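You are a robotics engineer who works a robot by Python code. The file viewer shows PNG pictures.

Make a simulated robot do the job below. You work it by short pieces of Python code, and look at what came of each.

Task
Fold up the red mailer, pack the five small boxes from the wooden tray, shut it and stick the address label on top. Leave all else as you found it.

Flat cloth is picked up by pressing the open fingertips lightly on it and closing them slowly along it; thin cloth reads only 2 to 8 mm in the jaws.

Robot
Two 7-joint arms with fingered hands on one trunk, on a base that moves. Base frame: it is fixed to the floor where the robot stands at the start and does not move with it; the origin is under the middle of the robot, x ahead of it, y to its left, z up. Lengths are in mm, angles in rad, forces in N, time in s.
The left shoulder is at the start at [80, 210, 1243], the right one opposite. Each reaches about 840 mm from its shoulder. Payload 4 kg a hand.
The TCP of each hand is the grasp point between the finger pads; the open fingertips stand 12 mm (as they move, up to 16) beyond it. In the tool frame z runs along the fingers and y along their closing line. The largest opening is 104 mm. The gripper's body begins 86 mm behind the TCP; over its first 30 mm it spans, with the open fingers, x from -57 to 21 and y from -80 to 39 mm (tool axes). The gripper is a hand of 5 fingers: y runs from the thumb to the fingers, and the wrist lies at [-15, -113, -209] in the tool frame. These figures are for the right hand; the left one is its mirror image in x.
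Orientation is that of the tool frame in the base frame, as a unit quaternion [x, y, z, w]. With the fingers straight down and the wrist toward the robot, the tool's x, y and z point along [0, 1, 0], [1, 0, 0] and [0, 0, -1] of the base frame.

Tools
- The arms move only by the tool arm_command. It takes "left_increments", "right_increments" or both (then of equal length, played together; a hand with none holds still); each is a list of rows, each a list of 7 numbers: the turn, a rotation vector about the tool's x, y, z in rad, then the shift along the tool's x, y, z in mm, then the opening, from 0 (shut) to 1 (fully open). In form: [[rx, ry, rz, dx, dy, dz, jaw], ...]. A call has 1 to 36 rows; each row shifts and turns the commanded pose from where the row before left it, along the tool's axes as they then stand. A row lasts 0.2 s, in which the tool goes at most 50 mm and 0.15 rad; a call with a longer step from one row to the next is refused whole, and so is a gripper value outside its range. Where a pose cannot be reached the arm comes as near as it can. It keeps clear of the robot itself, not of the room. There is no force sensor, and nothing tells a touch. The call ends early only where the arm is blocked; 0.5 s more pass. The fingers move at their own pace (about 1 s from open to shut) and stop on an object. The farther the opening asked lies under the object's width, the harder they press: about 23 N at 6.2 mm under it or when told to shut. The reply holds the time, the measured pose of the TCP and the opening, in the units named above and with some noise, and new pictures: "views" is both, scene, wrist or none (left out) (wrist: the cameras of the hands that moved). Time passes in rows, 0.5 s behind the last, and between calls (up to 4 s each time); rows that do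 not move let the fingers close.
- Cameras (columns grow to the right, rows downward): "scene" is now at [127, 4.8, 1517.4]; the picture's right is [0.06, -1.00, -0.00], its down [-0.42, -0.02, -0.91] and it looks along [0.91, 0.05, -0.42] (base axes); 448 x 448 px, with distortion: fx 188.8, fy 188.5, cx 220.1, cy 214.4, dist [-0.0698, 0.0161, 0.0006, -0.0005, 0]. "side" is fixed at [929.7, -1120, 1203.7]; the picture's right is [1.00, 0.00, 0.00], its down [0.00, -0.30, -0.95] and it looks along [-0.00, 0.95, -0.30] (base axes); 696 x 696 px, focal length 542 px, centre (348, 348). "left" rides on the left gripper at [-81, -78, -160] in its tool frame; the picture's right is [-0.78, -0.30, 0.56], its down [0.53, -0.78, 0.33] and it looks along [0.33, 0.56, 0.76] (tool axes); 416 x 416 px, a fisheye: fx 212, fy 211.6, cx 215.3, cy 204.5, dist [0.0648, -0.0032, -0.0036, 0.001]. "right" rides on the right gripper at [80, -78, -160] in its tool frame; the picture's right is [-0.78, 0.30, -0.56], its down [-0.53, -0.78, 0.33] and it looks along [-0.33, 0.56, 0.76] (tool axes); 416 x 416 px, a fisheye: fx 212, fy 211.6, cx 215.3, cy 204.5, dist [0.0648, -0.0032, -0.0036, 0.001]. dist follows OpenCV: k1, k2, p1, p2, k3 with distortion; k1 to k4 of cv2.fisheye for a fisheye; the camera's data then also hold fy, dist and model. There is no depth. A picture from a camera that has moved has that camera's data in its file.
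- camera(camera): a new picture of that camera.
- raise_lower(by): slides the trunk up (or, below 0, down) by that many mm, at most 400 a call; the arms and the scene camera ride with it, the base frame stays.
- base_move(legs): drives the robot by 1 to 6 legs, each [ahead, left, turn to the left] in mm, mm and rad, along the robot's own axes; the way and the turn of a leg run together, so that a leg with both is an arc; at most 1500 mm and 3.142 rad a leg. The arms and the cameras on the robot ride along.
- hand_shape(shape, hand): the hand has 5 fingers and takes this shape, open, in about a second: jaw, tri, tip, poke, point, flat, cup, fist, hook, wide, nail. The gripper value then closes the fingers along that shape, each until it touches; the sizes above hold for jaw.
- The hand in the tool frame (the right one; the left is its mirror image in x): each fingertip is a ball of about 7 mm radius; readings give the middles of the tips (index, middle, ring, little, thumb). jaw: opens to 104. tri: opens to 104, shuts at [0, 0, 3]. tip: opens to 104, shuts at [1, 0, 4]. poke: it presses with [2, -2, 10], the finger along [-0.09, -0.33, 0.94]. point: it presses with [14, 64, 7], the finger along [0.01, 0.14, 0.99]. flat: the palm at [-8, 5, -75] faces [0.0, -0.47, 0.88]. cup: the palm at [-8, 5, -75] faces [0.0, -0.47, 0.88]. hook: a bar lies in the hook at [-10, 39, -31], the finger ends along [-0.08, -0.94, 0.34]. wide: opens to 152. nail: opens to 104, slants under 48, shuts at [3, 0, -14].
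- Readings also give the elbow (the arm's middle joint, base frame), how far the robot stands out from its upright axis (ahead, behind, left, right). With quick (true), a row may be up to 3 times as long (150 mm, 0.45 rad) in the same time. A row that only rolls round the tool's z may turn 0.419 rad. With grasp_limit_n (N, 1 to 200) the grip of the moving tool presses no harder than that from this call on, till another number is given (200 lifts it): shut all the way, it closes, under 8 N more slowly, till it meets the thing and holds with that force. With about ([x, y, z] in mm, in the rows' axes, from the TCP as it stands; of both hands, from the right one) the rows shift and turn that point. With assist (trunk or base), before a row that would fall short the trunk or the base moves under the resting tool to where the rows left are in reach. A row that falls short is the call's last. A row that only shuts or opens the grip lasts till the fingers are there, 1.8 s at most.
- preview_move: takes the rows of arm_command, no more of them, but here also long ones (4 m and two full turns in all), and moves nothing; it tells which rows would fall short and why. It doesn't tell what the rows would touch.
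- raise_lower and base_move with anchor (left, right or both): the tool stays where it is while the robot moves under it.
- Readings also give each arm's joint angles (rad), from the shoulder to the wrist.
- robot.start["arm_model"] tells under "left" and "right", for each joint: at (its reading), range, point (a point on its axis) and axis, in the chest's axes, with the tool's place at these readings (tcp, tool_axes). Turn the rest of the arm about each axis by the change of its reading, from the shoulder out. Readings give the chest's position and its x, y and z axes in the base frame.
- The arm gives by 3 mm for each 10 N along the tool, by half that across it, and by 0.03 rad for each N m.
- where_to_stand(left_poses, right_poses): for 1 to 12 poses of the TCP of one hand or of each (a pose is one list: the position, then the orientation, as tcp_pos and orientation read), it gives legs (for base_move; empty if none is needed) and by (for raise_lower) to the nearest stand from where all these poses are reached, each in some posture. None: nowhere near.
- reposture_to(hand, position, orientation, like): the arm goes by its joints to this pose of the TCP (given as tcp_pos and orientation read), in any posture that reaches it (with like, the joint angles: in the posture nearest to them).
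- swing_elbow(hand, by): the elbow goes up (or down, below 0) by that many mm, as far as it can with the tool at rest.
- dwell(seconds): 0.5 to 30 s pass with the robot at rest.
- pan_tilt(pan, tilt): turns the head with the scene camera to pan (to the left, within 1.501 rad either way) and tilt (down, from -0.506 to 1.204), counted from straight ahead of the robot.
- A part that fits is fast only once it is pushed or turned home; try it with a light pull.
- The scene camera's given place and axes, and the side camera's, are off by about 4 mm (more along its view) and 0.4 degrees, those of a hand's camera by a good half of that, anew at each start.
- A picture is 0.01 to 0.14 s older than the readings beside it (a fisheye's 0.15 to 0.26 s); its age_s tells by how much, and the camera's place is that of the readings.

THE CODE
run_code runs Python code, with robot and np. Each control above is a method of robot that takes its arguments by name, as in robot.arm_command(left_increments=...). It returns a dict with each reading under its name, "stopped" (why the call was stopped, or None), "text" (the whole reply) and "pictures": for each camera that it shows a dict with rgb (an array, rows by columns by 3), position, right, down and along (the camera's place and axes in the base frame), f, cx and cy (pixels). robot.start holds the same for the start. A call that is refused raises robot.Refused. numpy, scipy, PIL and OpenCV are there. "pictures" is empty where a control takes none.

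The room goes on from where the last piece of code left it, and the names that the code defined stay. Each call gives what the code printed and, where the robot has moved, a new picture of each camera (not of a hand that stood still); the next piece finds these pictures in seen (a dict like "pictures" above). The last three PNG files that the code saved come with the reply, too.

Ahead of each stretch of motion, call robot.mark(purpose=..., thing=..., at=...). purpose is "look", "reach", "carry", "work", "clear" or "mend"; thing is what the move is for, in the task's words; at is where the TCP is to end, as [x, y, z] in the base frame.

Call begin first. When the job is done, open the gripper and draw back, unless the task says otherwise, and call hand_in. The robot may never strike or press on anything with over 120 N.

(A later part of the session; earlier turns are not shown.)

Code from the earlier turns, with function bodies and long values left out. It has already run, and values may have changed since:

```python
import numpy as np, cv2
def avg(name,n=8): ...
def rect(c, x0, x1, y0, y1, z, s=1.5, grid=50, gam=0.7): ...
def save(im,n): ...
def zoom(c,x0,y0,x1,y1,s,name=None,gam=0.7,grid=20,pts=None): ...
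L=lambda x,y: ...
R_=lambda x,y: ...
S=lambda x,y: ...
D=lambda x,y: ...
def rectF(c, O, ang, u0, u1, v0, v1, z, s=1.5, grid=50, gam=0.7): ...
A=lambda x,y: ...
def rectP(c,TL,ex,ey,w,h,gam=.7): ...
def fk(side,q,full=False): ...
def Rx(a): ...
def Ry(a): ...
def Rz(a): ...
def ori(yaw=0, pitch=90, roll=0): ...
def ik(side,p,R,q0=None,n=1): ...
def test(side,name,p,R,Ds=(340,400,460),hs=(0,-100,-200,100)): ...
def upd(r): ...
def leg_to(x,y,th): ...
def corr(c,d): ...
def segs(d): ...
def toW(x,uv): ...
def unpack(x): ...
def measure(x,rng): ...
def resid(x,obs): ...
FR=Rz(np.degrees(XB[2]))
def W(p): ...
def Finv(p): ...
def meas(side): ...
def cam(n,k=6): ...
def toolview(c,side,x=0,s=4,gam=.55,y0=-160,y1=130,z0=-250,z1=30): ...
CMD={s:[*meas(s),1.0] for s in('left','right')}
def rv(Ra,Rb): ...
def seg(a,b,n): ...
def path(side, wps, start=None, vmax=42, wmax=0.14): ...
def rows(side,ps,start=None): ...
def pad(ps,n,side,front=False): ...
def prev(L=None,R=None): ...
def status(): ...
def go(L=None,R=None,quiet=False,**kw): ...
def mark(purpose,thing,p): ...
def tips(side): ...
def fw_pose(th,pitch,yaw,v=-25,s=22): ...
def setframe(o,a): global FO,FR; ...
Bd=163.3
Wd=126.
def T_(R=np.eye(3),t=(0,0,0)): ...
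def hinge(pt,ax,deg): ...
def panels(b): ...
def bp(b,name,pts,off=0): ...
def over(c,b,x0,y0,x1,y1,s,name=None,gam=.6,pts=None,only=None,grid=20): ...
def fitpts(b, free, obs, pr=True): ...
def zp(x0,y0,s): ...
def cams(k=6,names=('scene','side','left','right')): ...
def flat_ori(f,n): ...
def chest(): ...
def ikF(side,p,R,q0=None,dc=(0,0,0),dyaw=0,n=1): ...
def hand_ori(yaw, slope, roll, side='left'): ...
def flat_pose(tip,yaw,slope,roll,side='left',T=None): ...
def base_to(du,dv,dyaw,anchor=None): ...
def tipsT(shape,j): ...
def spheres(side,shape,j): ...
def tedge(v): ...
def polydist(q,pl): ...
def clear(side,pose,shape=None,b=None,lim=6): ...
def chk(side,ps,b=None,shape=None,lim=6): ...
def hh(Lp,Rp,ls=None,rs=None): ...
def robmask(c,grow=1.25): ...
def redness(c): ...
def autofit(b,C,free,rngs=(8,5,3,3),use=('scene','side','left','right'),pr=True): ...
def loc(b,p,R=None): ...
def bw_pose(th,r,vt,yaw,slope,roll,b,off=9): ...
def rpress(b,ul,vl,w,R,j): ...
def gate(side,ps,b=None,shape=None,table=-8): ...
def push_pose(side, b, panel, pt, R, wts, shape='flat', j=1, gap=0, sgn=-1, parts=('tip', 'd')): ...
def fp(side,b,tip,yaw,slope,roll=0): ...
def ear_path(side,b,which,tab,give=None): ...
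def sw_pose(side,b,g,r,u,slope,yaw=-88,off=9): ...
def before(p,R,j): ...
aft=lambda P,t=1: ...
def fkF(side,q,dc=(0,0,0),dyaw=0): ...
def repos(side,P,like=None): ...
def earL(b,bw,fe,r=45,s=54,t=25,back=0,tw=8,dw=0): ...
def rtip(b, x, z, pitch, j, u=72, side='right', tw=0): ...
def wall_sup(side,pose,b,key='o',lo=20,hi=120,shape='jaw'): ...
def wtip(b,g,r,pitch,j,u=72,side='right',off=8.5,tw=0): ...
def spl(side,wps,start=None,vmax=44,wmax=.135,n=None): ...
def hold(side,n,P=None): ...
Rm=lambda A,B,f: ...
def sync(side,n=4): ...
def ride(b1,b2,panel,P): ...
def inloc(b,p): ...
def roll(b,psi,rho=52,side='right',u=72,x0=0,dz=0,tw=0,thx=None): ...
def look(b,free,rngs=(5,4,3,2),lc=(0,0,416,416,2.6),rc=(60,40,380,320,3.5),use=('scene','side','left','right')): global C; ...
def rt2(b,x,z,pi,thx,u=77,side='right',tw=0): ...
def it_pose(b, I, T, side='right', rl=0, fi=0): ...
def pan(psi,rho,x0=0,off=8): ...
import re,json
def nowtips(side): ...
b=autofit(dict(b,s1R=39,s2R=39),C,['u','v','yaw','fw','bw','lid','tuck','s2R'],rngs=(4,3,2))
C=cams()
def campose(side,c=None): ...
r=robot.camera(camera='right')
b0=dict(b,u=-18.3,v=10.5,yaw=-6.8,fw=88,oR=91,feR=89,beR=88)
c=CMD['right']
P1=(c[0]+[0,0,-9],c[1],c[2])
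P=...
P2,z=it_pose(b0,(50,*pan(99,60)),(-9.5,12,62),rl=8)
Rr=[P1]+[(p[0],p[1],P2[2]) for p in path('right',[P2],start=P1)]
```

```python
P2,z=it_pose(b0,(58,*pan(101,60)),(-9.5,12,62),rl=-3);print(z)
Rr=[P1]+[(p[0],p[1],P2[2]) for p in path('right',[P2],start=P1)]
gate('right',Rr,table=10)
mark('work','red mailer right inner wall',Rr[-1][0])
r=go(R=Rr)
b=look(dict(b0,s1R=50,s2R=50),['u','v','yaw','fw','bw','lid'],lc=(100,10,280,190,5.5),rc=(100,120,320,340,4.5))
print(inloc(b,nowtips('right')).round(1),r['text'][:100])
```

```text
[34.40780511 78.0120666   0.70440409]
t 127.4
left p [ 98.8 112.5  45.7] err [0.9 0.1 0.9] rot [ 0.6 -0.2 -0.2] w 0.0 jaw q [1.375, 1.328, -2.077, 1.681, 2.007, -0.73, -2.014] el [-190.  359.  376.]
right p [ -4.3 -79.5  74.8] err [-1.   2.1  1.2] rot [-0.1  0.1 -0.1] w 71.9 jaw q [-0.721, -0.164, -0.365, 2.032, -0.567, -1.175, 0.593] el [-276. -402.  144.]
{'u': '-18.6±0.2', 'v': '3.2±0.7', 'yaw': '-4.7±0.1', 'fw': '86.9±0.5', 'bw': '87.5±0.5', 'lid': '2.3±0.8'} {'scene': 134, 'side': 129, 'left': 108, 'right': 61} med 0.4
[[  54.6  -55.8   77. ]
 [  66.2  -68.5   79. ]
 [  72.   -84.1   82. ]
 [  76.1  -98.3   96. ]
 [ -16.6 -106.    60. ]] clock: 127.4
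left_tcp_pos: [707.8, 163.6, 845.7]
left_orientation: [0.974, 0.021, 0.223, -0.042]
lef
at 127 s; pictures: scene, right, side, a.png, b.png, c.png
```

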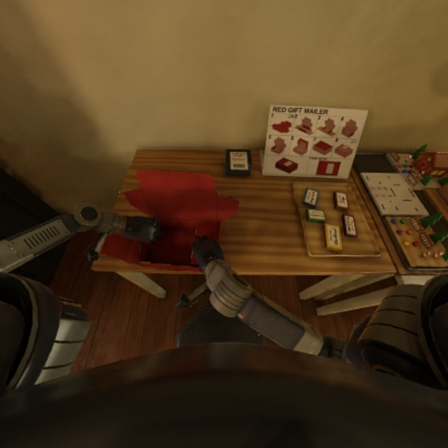

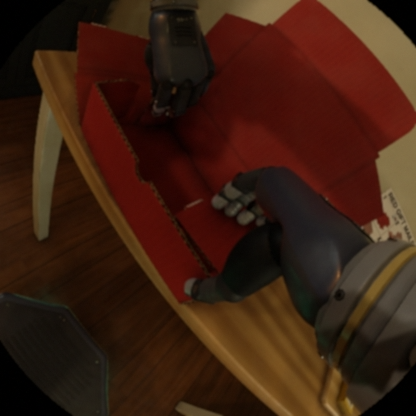

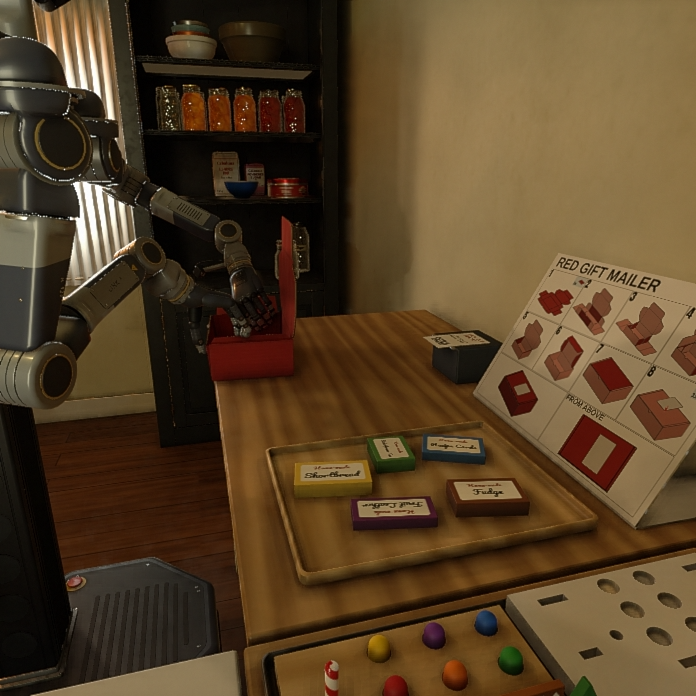

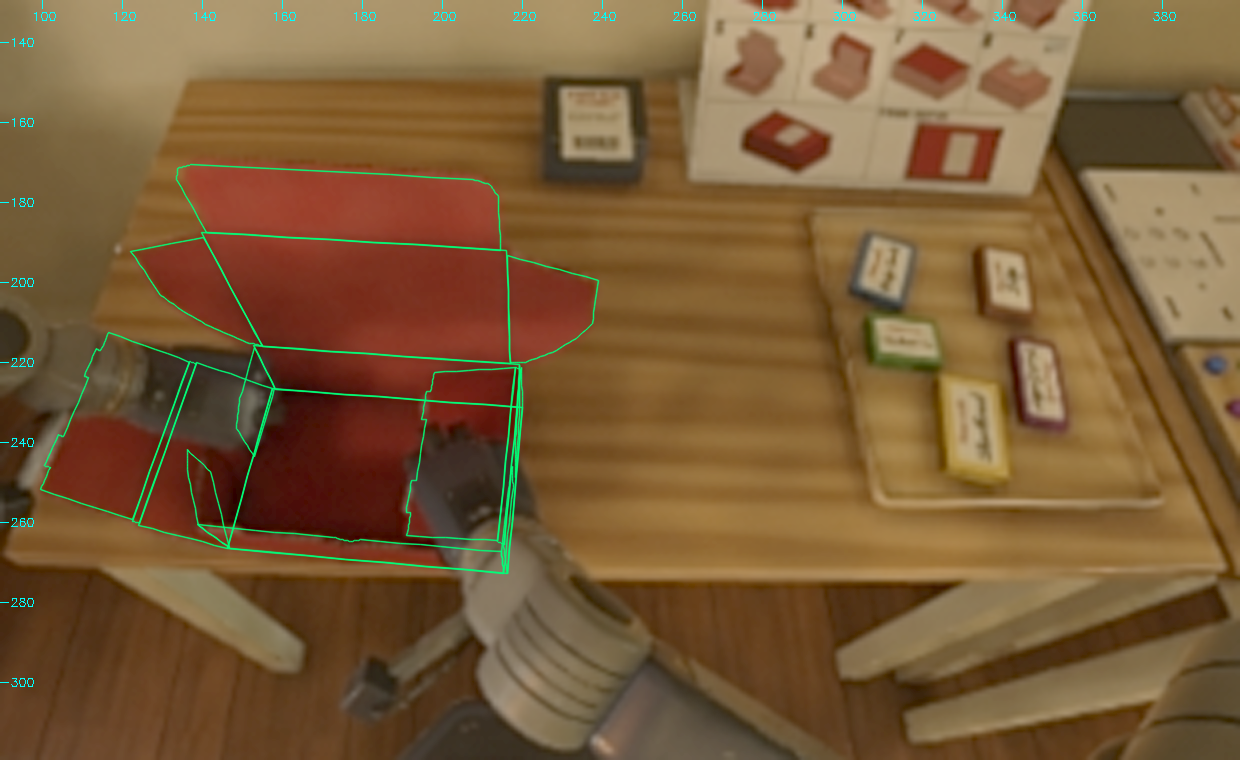

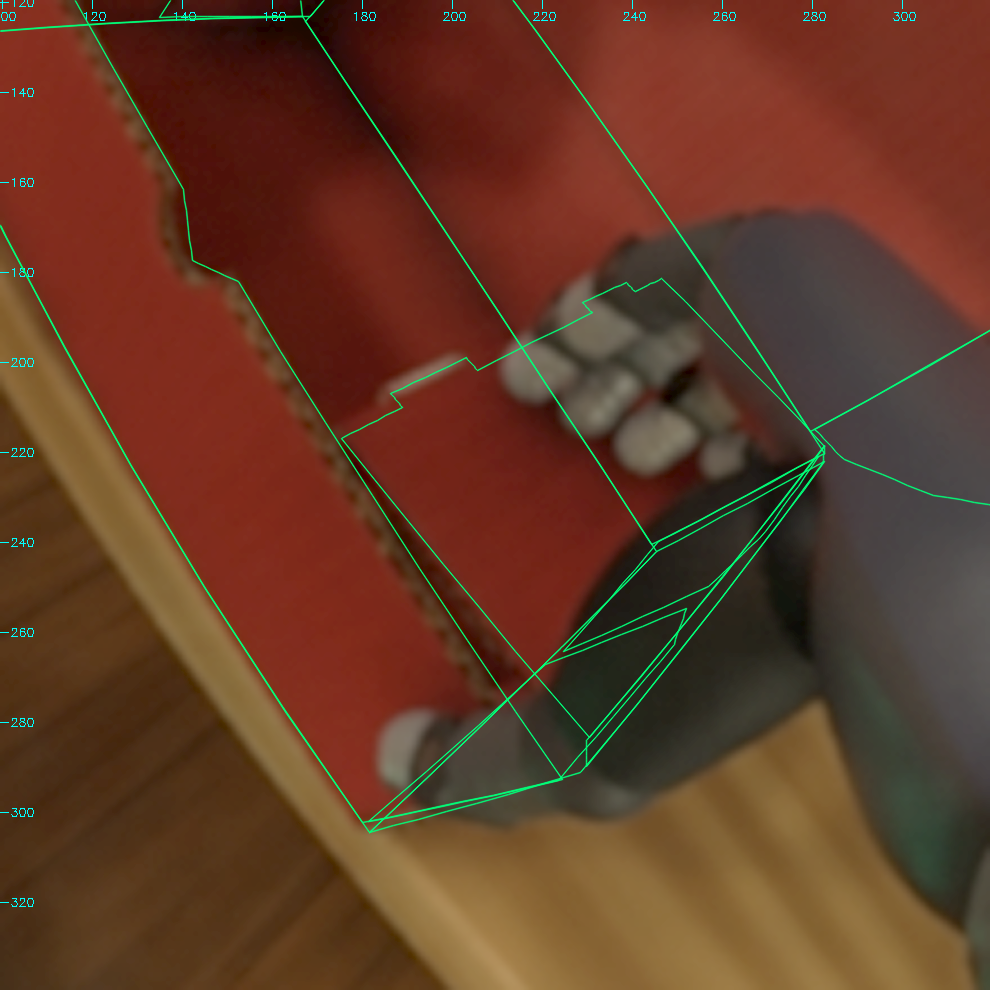

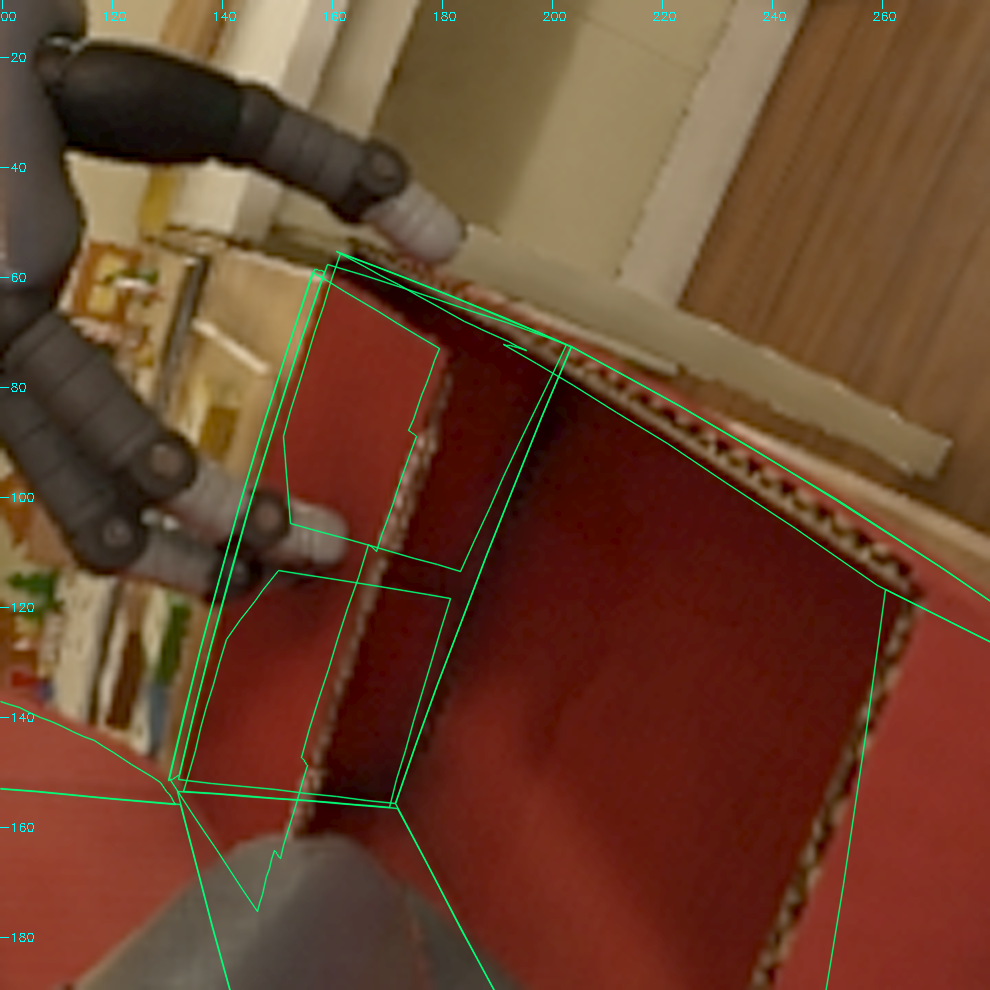

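```python
b1=dict(b,s1R=51,s2R=51,feL=75,oL=30,yaw=-6,v=8)
b1=autofit(b1,C,['u','v','yaw','fw','bw','lid','tuck','oL','feL','oR'],rngs=(5,4,3,2))
b2=autofit(b1,C,['u','v','yaw','fw','oL','feL'],rngs=(4,3,2),use=('left','right'))
b3=autofit(b1,C,['u','v','yaw','bw','lid','oL'],rngs=(4,3,2),use=('scene','side'))
for bb in(b1,b2,b3): print(loc(bb,[70,-126,0]).round(1),loc(bb,[Bd,123,0]).round(1))
over(C['left'],b1,0,0,416,416,2.6,'a.png');over(C['right'],b1,40,0,416,340,3,'b.png');over(C['side'],b1,175,275,315,395,7.5,'c.png')
```

```text
{'u': '-18.6±0.2', 'v': '2.4±0.7', 'yaw': '-4.9±0.1', 'fw': '86.8±0.4', 'bw': '88.0±0.6', 'lid': '1.6±0.9', 'tuck': '2.4±1.2', 'oL': '29.3±0.4', 'feL': '88.1±27.1', 'oR': '97.7±1.1'} {'scene': 129, 'side': 139, 'left': 122, 'right': 74} med 0.36
{'u': '-18.4±0.2', 'v': '4.6±0.8', 'yaw': '-4.9±0.1', 'fw': '89.3±2.0', 'oL': '30.0±0.5', 'feL': '88.1±26.7'} {'left': 125, 'right': 74} med 0.28
{'u': '-18.6±0.4', 'v': '2.8±0.7', 'yaw': '-5.1±0.2', 'bw': '88.6±0.6', 'lid': '0.9±0.8', 'oL': '28.7±1.2'} {'scene': 128, 'side': 149} med 0.43
[  40.3 -129.1    0. ] [154.6 111.    0. ]
[  40.6 -126.9    0. ] [154.8 113.3   0. ]
[  40.  -128.9    0. ] [155.  110.8   0. ]
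at 127 s; pictures: a.png, b.png, c.png
```

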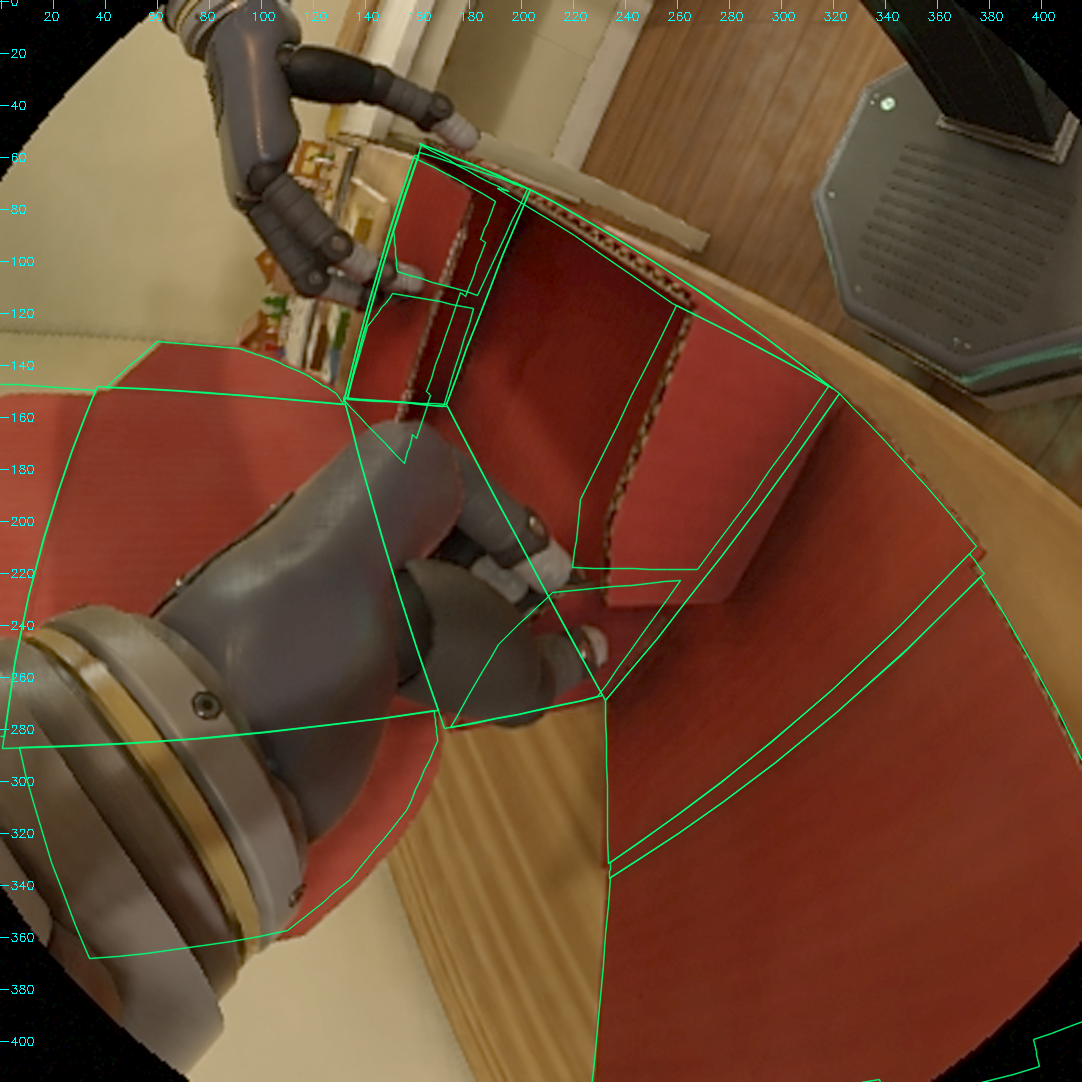

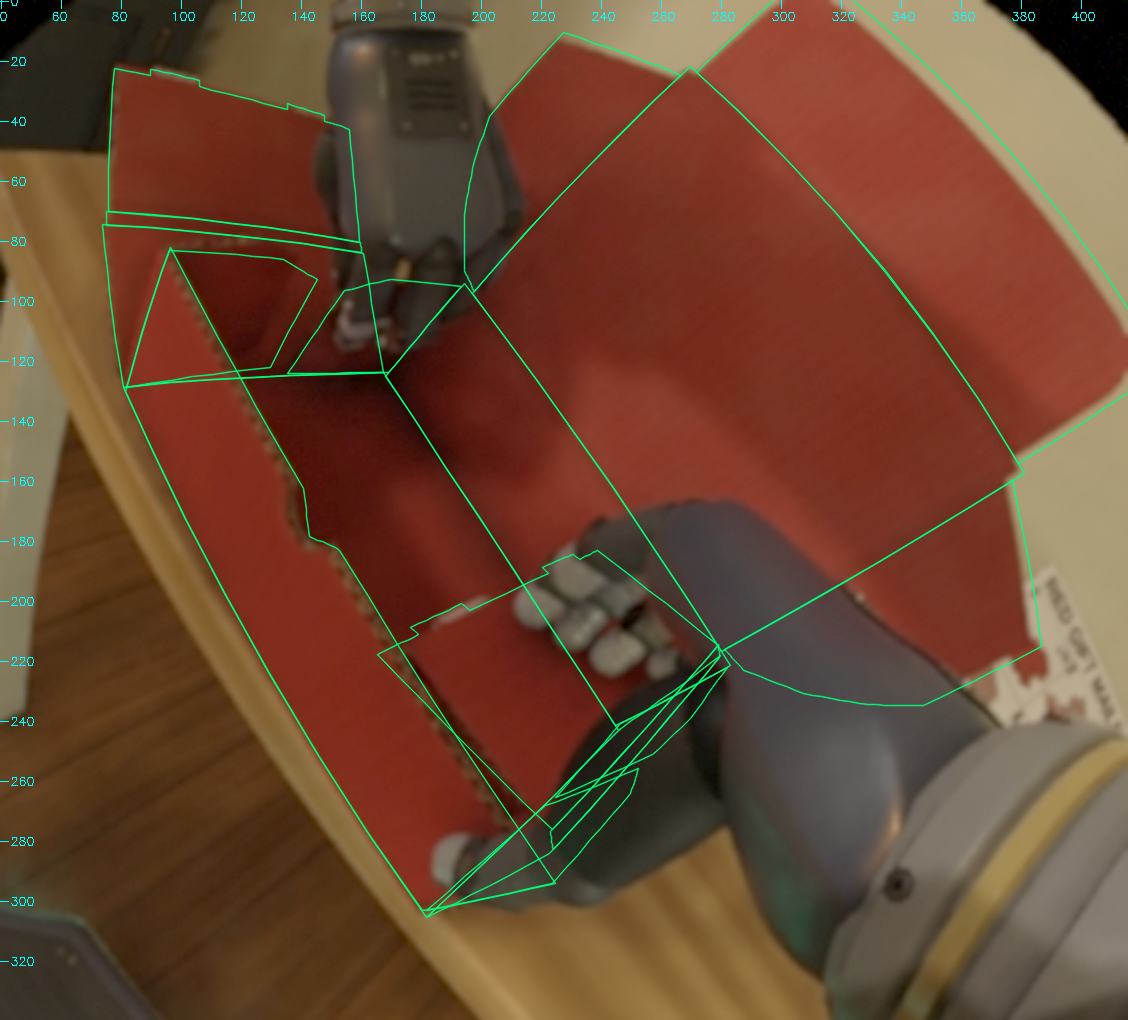

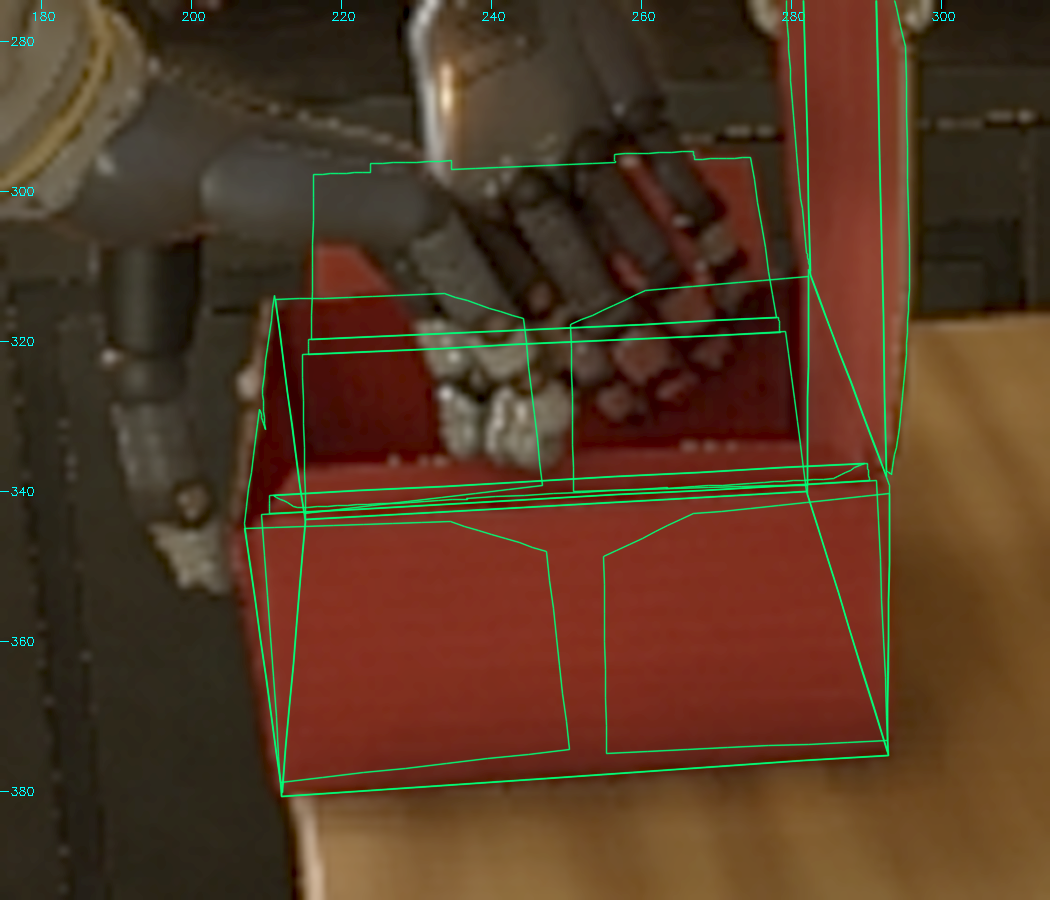

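```python
b0=dict(b1,u=-18.5,v=4,yaw=-4.9,fw=87,oR=91,feL=76,oL=30,bw=88.5)
def touch(b,P,psi,side='right',gap=0):
    n='R' if side=='right' else 'L'
    bb=dict(b);bb.update({'o'+n:90,'s1'+n:psi/2,'s2'+n:psi/2});M=panels(bb)['i'+n][0]
    T=tipsT('jaw',P[2])[:4]*[-1 if side=='left' else 1,1,1];X=P[0]+T@P[1].T
    d=-((X-M[:3,3])@M[:3,2])-8-gap
    return (P[0]+np.array([0,0,d.min()/M[2,2]]),P[1],P[2])
def yaw_pose(b,I,yaw,pitch,j,side='right',fi=0):
    s=1 if side=='left' else -1
    R=ori(-s*yaw,pitch);t=tipsT('jaw',j)[fi]*[-s,1,1]
    return (*loc(b,np.array([I[0],s*(Wd-I[1]),I[2]])-R@t,R),j)
j0=CMD['right'][2]
print(inloc(b0,CMD['right'][0]+tipsT('jaw',j0)@CMD['right'][1].T).round().tolist())
K=[((50,60,75),48,81,104),((48,56,75),64,83,106),((54,54,75),80,85,108),((62,53,75),96,87,110)]
PS=[touch(b0,yaw_pose(b0,I,y,p,j0),psi) for I,y,p,psi in K]
Ra=spl('right',PS)
def pinch(b,x,z,j,u=68,side='right',tw=6,pitch=90):
    s=1 if side=='left' else -1
    return (*loc(b,[u,s*(Wd-x),z],ori(-s*(90+tw),pitch)),j)
Rb=[pinch(b0,11,64,.6),pinch(b0,11,54,.48),pinch(b0,9.5,43,.36),pinch(b0,7,34,.24),pinch(b0,4.5,28,.14)]
for p in Ra+Rb: 
    T=inloc(b0,p[0]+tipsT('jaw',p[2])@p[1].T);T[:,1]+=Wd
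    print(p[0].round(),round(p[2],2),T[[0,1,2,4]].round().astype(int).tolist(),{k:v for k,v in clear('right',p,'jaw',dict(b0,fw=80,s1R=53,s2R=53),6).items() if k!='iR'})
print(robot.preview_move(right_increments=rows('right',Ra+Rb))['text'])
```

```text
[[56.0, -56.0, 79.0], [65.0, -70.0, 79.0], [74.0, -84.0, 84.0], [78.0, -99.0, 99.0], [-14.0, -107.0, 62.0]]
[ -3. -91.  76.] 0.7 [[53, 65, 80], [65, 52, 80], [75, 39, 84], [-10, 6, 65]] {'fw': ('thtip', -7), 'feR': ('thtip', -6), 'oR': ('thtip', 2), 'sR': ('thd', 4)}
[ -2. -98.  77.] 0.7 [[51, 61, 80], [64, 50, 80], [75, 38, 84], [-5, -6, 67]] {'fw': ('thtip', 2), 'feR': ('thtip', 0), 'oR': ('thtip', 0), 'sR': ('thd', 2)}
[  -0. -104.   77.] 0.7 [[49, 58, 80], [63, 49, 79], [76, 39, 83], [1, -15, 68]] {}
[   4. -108.   77.] 0.7 [[48, 57, 79], [63, 49, 79], [77, 41, 82], [10, -22, 69]] {}
[   9. -112.   77.] 0.7 [[48, 55, 78], [64, 50, 78], [80, 43, 81], [20, -27, 69]] {}
[  17. -115.   76.] 0.7 [[51, 54, 77], [68, 51, 77], [84, 46, 80], [34, -31, 69]] {}
[  26. -116.   76.] 0.7 [[55, 54, 76], [72, 52, 75], [88, 50, 79], [48, -33, 70]] {}
[  35. -117.   75.] 0.7 [[58, 54, 75], [75, 54, 74], [91, 54, 78], [62, -34, 70]] {}
[  44. -117.   74.] 0.7 [[62, 53, 73], [79, 55, 73], [95, 57, 76], [77, -33, 70]] {}
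[  39. -116.   64.] 0.6 [[58, 48, 61], [75, 50, 60], [91, 53, 64], [72, -28, 61]] {}
[  39. -116.   54.] 0.48 [[59, 42, 50], [76, 44, 50], [92, 46, 54], [71, -22, 51]] {}
[  39. -118.   43.] 0.36 [[59, 34, 39], [76, 36, 39], [92, 39, 43], [71, -17, 40]] {}
[  39. -120.   34.] 0.24 [[60, 26, 30], [77, 28, 30], [93, 30, 34], [70, -13, 31]] {'oR': ('thtip', 5)}
[  39. -123.   28.] 0.14 [[61, 18, 24], [77, 20, 24], [93, 22, 28], [70, -11, 25]] {'feR': ('thtip', 4), 'oR': ('thtip', 3)}
every row is in reach
right fingertips at the last pose, as now bent (base frame): [[698.0, -40.0, 822.0], [713.0, -32.0, 823.0], [730.0, -29.0, 826.0], [744.0, -26.0, 839.0], [730.0, -123.0, 823.0]]
at 127 s; pictures: scene, side
```

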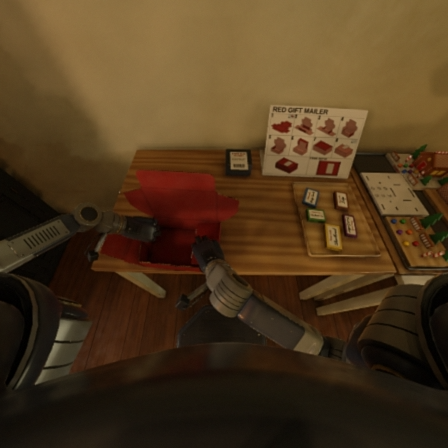

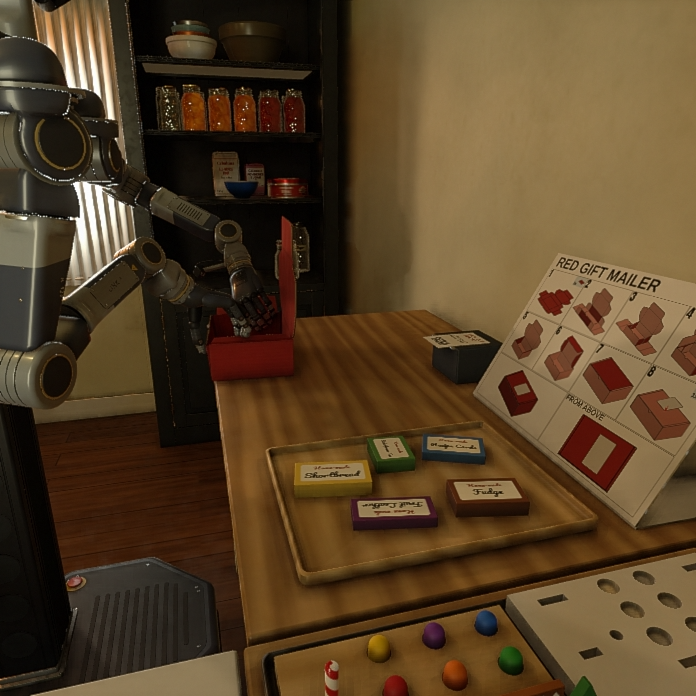

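```python
K=[((45,59,75),47,81,104),((43,55,75),63,83,106),((52,53,75),80,85,108),((62,52,75),96,87,111)]
PS=[touch(b0,yaw_pose(b0,I,y,p,j0),psi) for I,y,p,psi in K]
Ra=spl('right',PS)
Rb=[pinch(b0,10,63,.6),pinch(b0,10,54,.48),pinch(b0,9,45,.4)]
Rr=Ra+Rb
gate('right',Rr,table=8)
mark('work','red mailer right inner wall',Rr[-1][0])
r=go(R=Rr)
b=look(dict(b0,s1R=72,s2R=72,fw=84,oR=85),['u','v','yaw','fw','bw','lid'],lc=(100,10,280,190,5.5),rc=(100,120,320,340,4.5))
T=inloc(b,nowtips('right'));T[:,1]+=Wd;print(T.round(1))
```

```text
t 130.4
left p [ 97.8 113.3  46. ] err [-0.1  0.9  1.2] rot [ 0.6 -0.2 -0.2] w 0.0 jaw q [1.377, 1.33, -2.079, 1.681, 2.007, -0.73, -2.016] el [-190.  359.  376.]
right p [  39.7 -121.1   44.3] err [ 0.5 -2.8 -0.7] rot [-0.   0.2 -0.1] w 35.3 jaw q [-0.494, 0.176, 0.122, 1.723, 0.583, -1.637, -1.101] el [-206. -335.  140.]
{'u': '-19.8±0.3', 'v': '0.8±0.7', 'yaw': '-5.0±0.1', 'fw': '87.8±0.3', 'bw': '87.5±0.5', 'lid': '1.4±0.7'} {'scene': 135, 'side': 112, 'left': 114, 'right': 73} med 0.45
[[ 60.1  34.4  40. ]
 [ 76.   37.2  40. ]
 [ 92.5  37.9  42. ]
 [107.4  40.9  55. ]
 [ 68.4  -4.1  42. ]]
at 130 s; pictures: scene, right, side, a.png, b.png, c.png
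```

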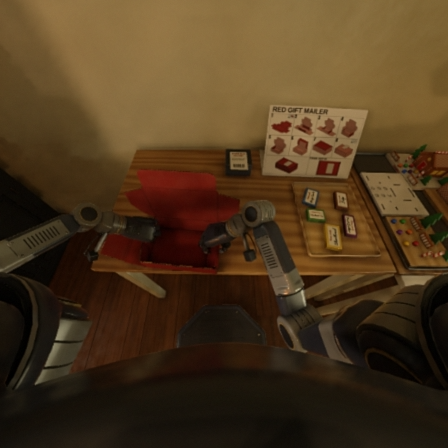

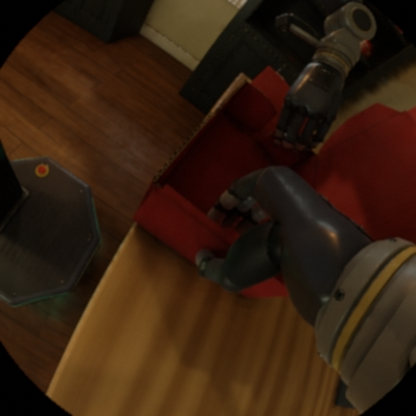

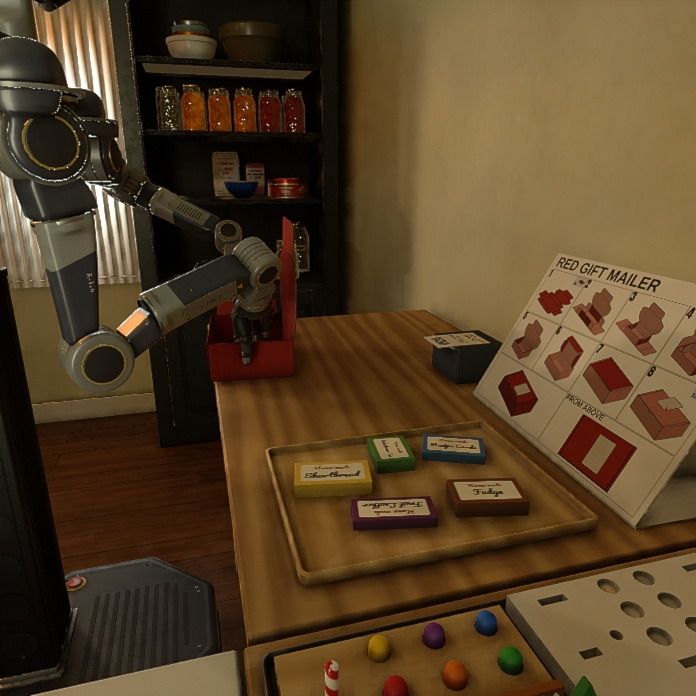

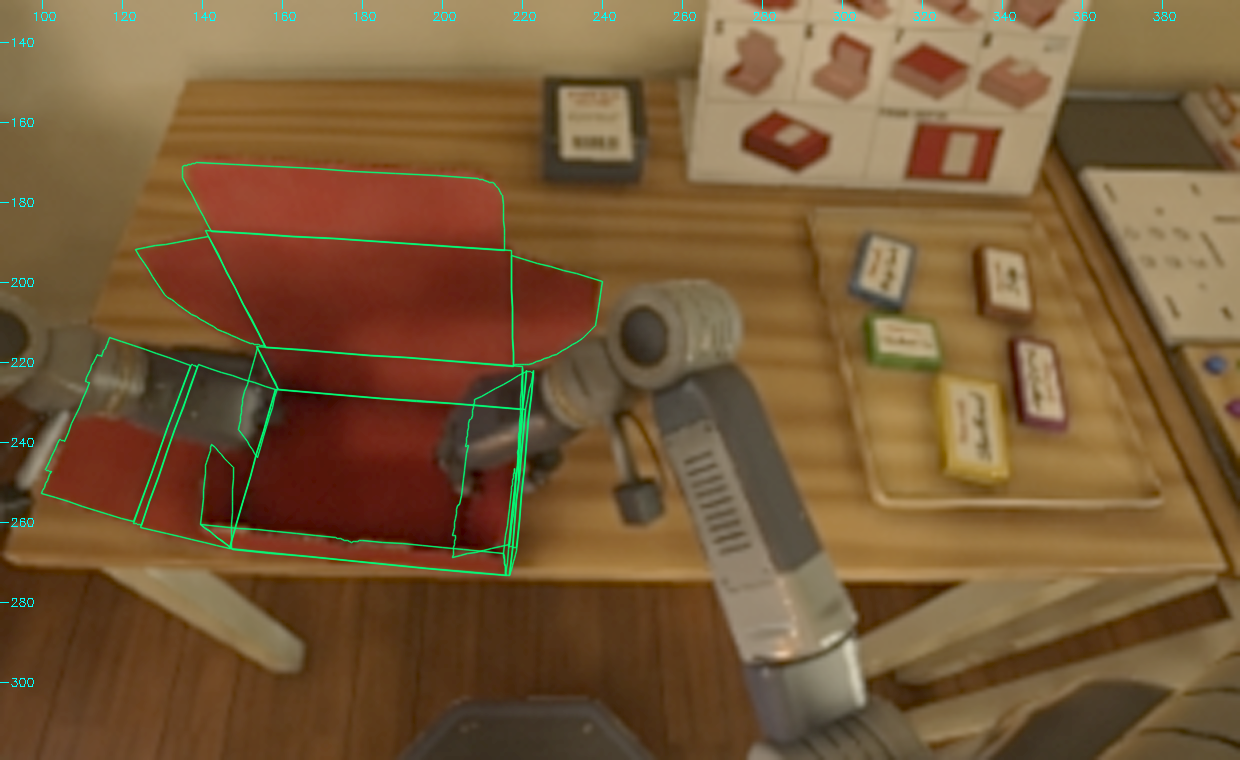

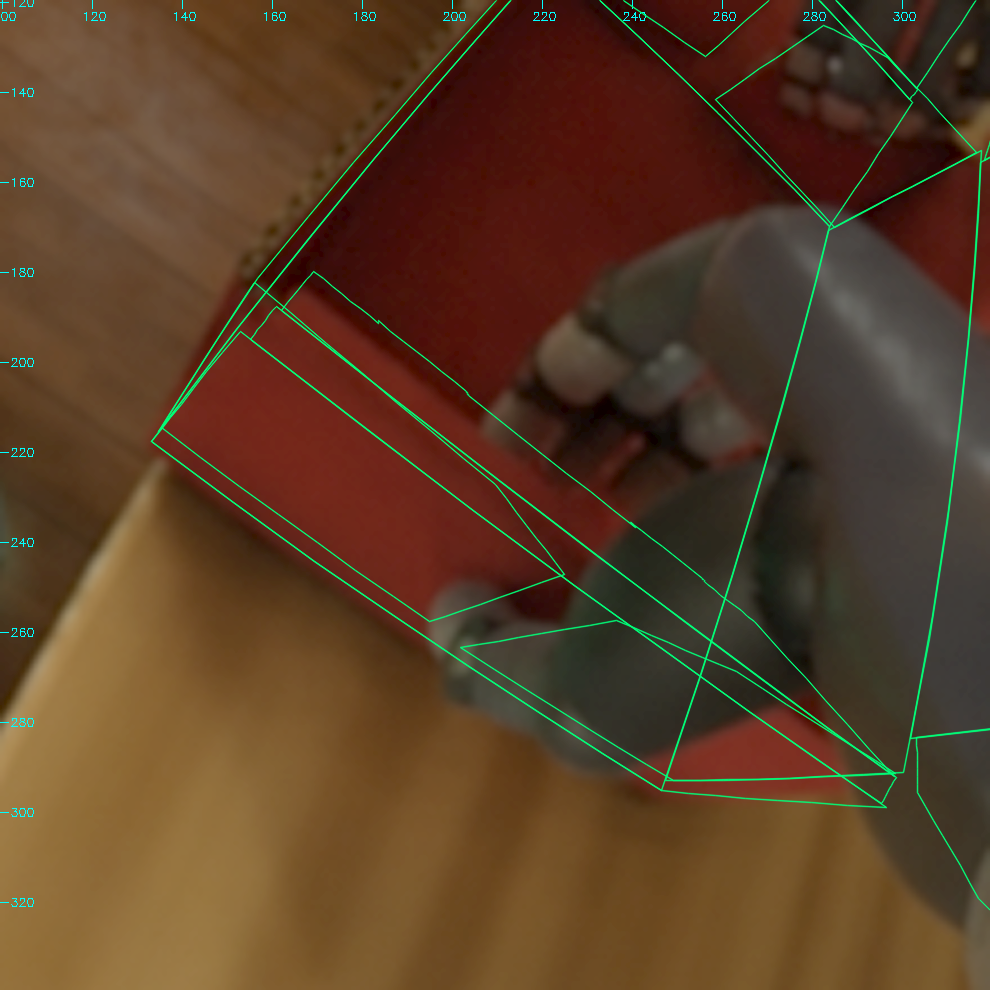

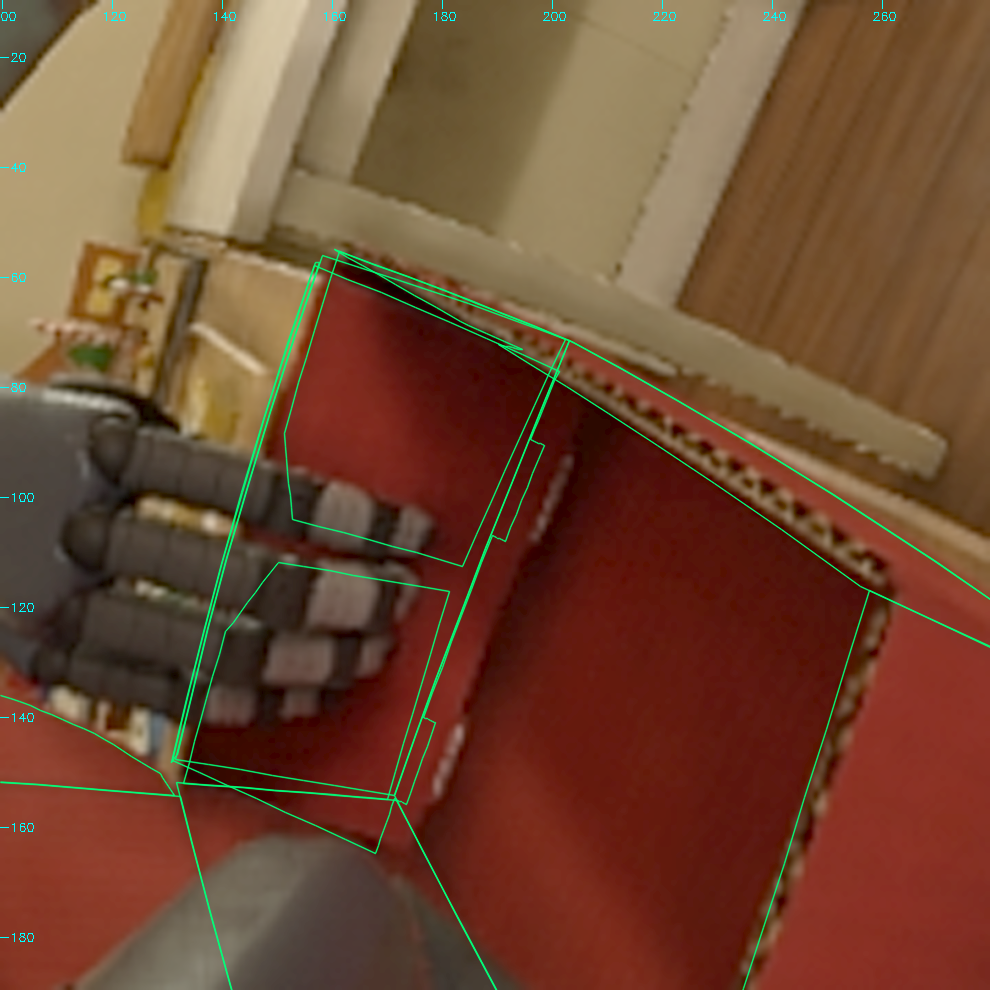

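```python
b0=dict(b,u=-19.3,v=2,yaw=-5,oR=90,s1R=78,s2R=78)
Rr=[pinch(b0,8,37,.25),pinch(b0,5,30,.1),pinch(b0,3.8,27,0),pinch(b0,3.8,27,0)]
gate('right',Rr,table=8)
mark('work','red mailer right inner wall',Rr[-1][0])
r=go(R=Rr)
print(r['text'])
b=look(dict(b0,s1R=90,s2R=90),['u','v','yaw','fw','bw','lid'],lc=(100,30,260,190,6.4),rc=(100,120,320,340,4.5))
T=inloc(b,nowtips('right'));T[:,1]+=Wd;print(T.round(1))
```

```text
t 131.5
left p [ 96.7 112.9  45.7] err [-1.2  0.5  0.9] rot [ 0.6 -0.2 -0.2] w 0.0 jaw q [1.374, 1.326, -2.077, 1.676, 2.009, -0.731, -2.018] el [-190.  359.  376.]
right p [  38.7 -124.6   37.6] err [ 0.9  1.1 10.6] rot [-1.  -0.3 -0.4] w 27.5 jaw q [-0.48, 0.157, 0.129, 1.705, 0.602, -1.607, -1.145] el [-207. -338.  140.]
clock: 131.5
left_tcp_pos: [705.7, 163.4, 845.7]
left_orientation: [0.974, 0.021, 0.223, -0.042]
left_width: 0.0
left_shape: jaw
left_fingertips: [[-4.4, 2.3, 4.4], [10.7, 2.1, 3.8], [27.8, -0.4, 1.7], [43.7, 1.9, -12.0], [1.0, -9.3, 1.2]]
left_joint angles: [1.374, 1.326, -2.077, 1.676, 2.009, -0.731, -2.018]
left_elbow: [359.6, 316.5, 1176.3]
right_tcp_pos: [718.7, -80.7, 837.6]
right_orientation: [-0.158, 0.987, 0.009, 0.001]
right_width: 27.5
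right_shape: jaw
right_fingertips: [[6.1, 20.6, 2.7], [-11.0, 20.1, 1.8], [-27.9, 16.7, 0.0], [-43.3, 18.6, -12.1], [1.2, -12.8, -0.6]]
right_joint angles: [-0.48, 0.157, 0.129, 1.705, 0.602, -1.607, -1.145]
right_elbow: [545.0, -356.1, 939.9]
right joints allow a turn about the tool's z of: [4.538, -2.793]
trunk travel left (down, up): [-616.0, 224.0]
robot x, y, heading: [386.2, -197.6, 0.299]
stands out: [452.0, 270.0, 567.0, 296.0]
chest position: [387.2, -197.9, 1239.0]
chest axes: [[0.9573, 0.2891, 0.0004], [-0.2891, 0.9573, -0.001], [-0.0006, 0.0009, 1.0]]
head pan, tilt: [-0.002, 1.0]
{'u': '-19.9±0.2', 'v': '0.1±0.5', 'yaw': '-5.0±0.1', 'fw': '87.6±0.3', 'bw': '88.0±0.5', 'lid': '1.1±0.7'} {'scene': 140, 'side': 112, 'left': 112, 'right': 82} med 0.32
[[ 59.1  25.1  22. ]
 [ 76.6  25.6  23. ]
 [ 92.8  25.2  25. ]
 [108.   29.2  37. ]
 [ 67.9  -6.3  25. ]]
at 132 s; pictures: scene, right, side, a.png, b.png, c.png
```

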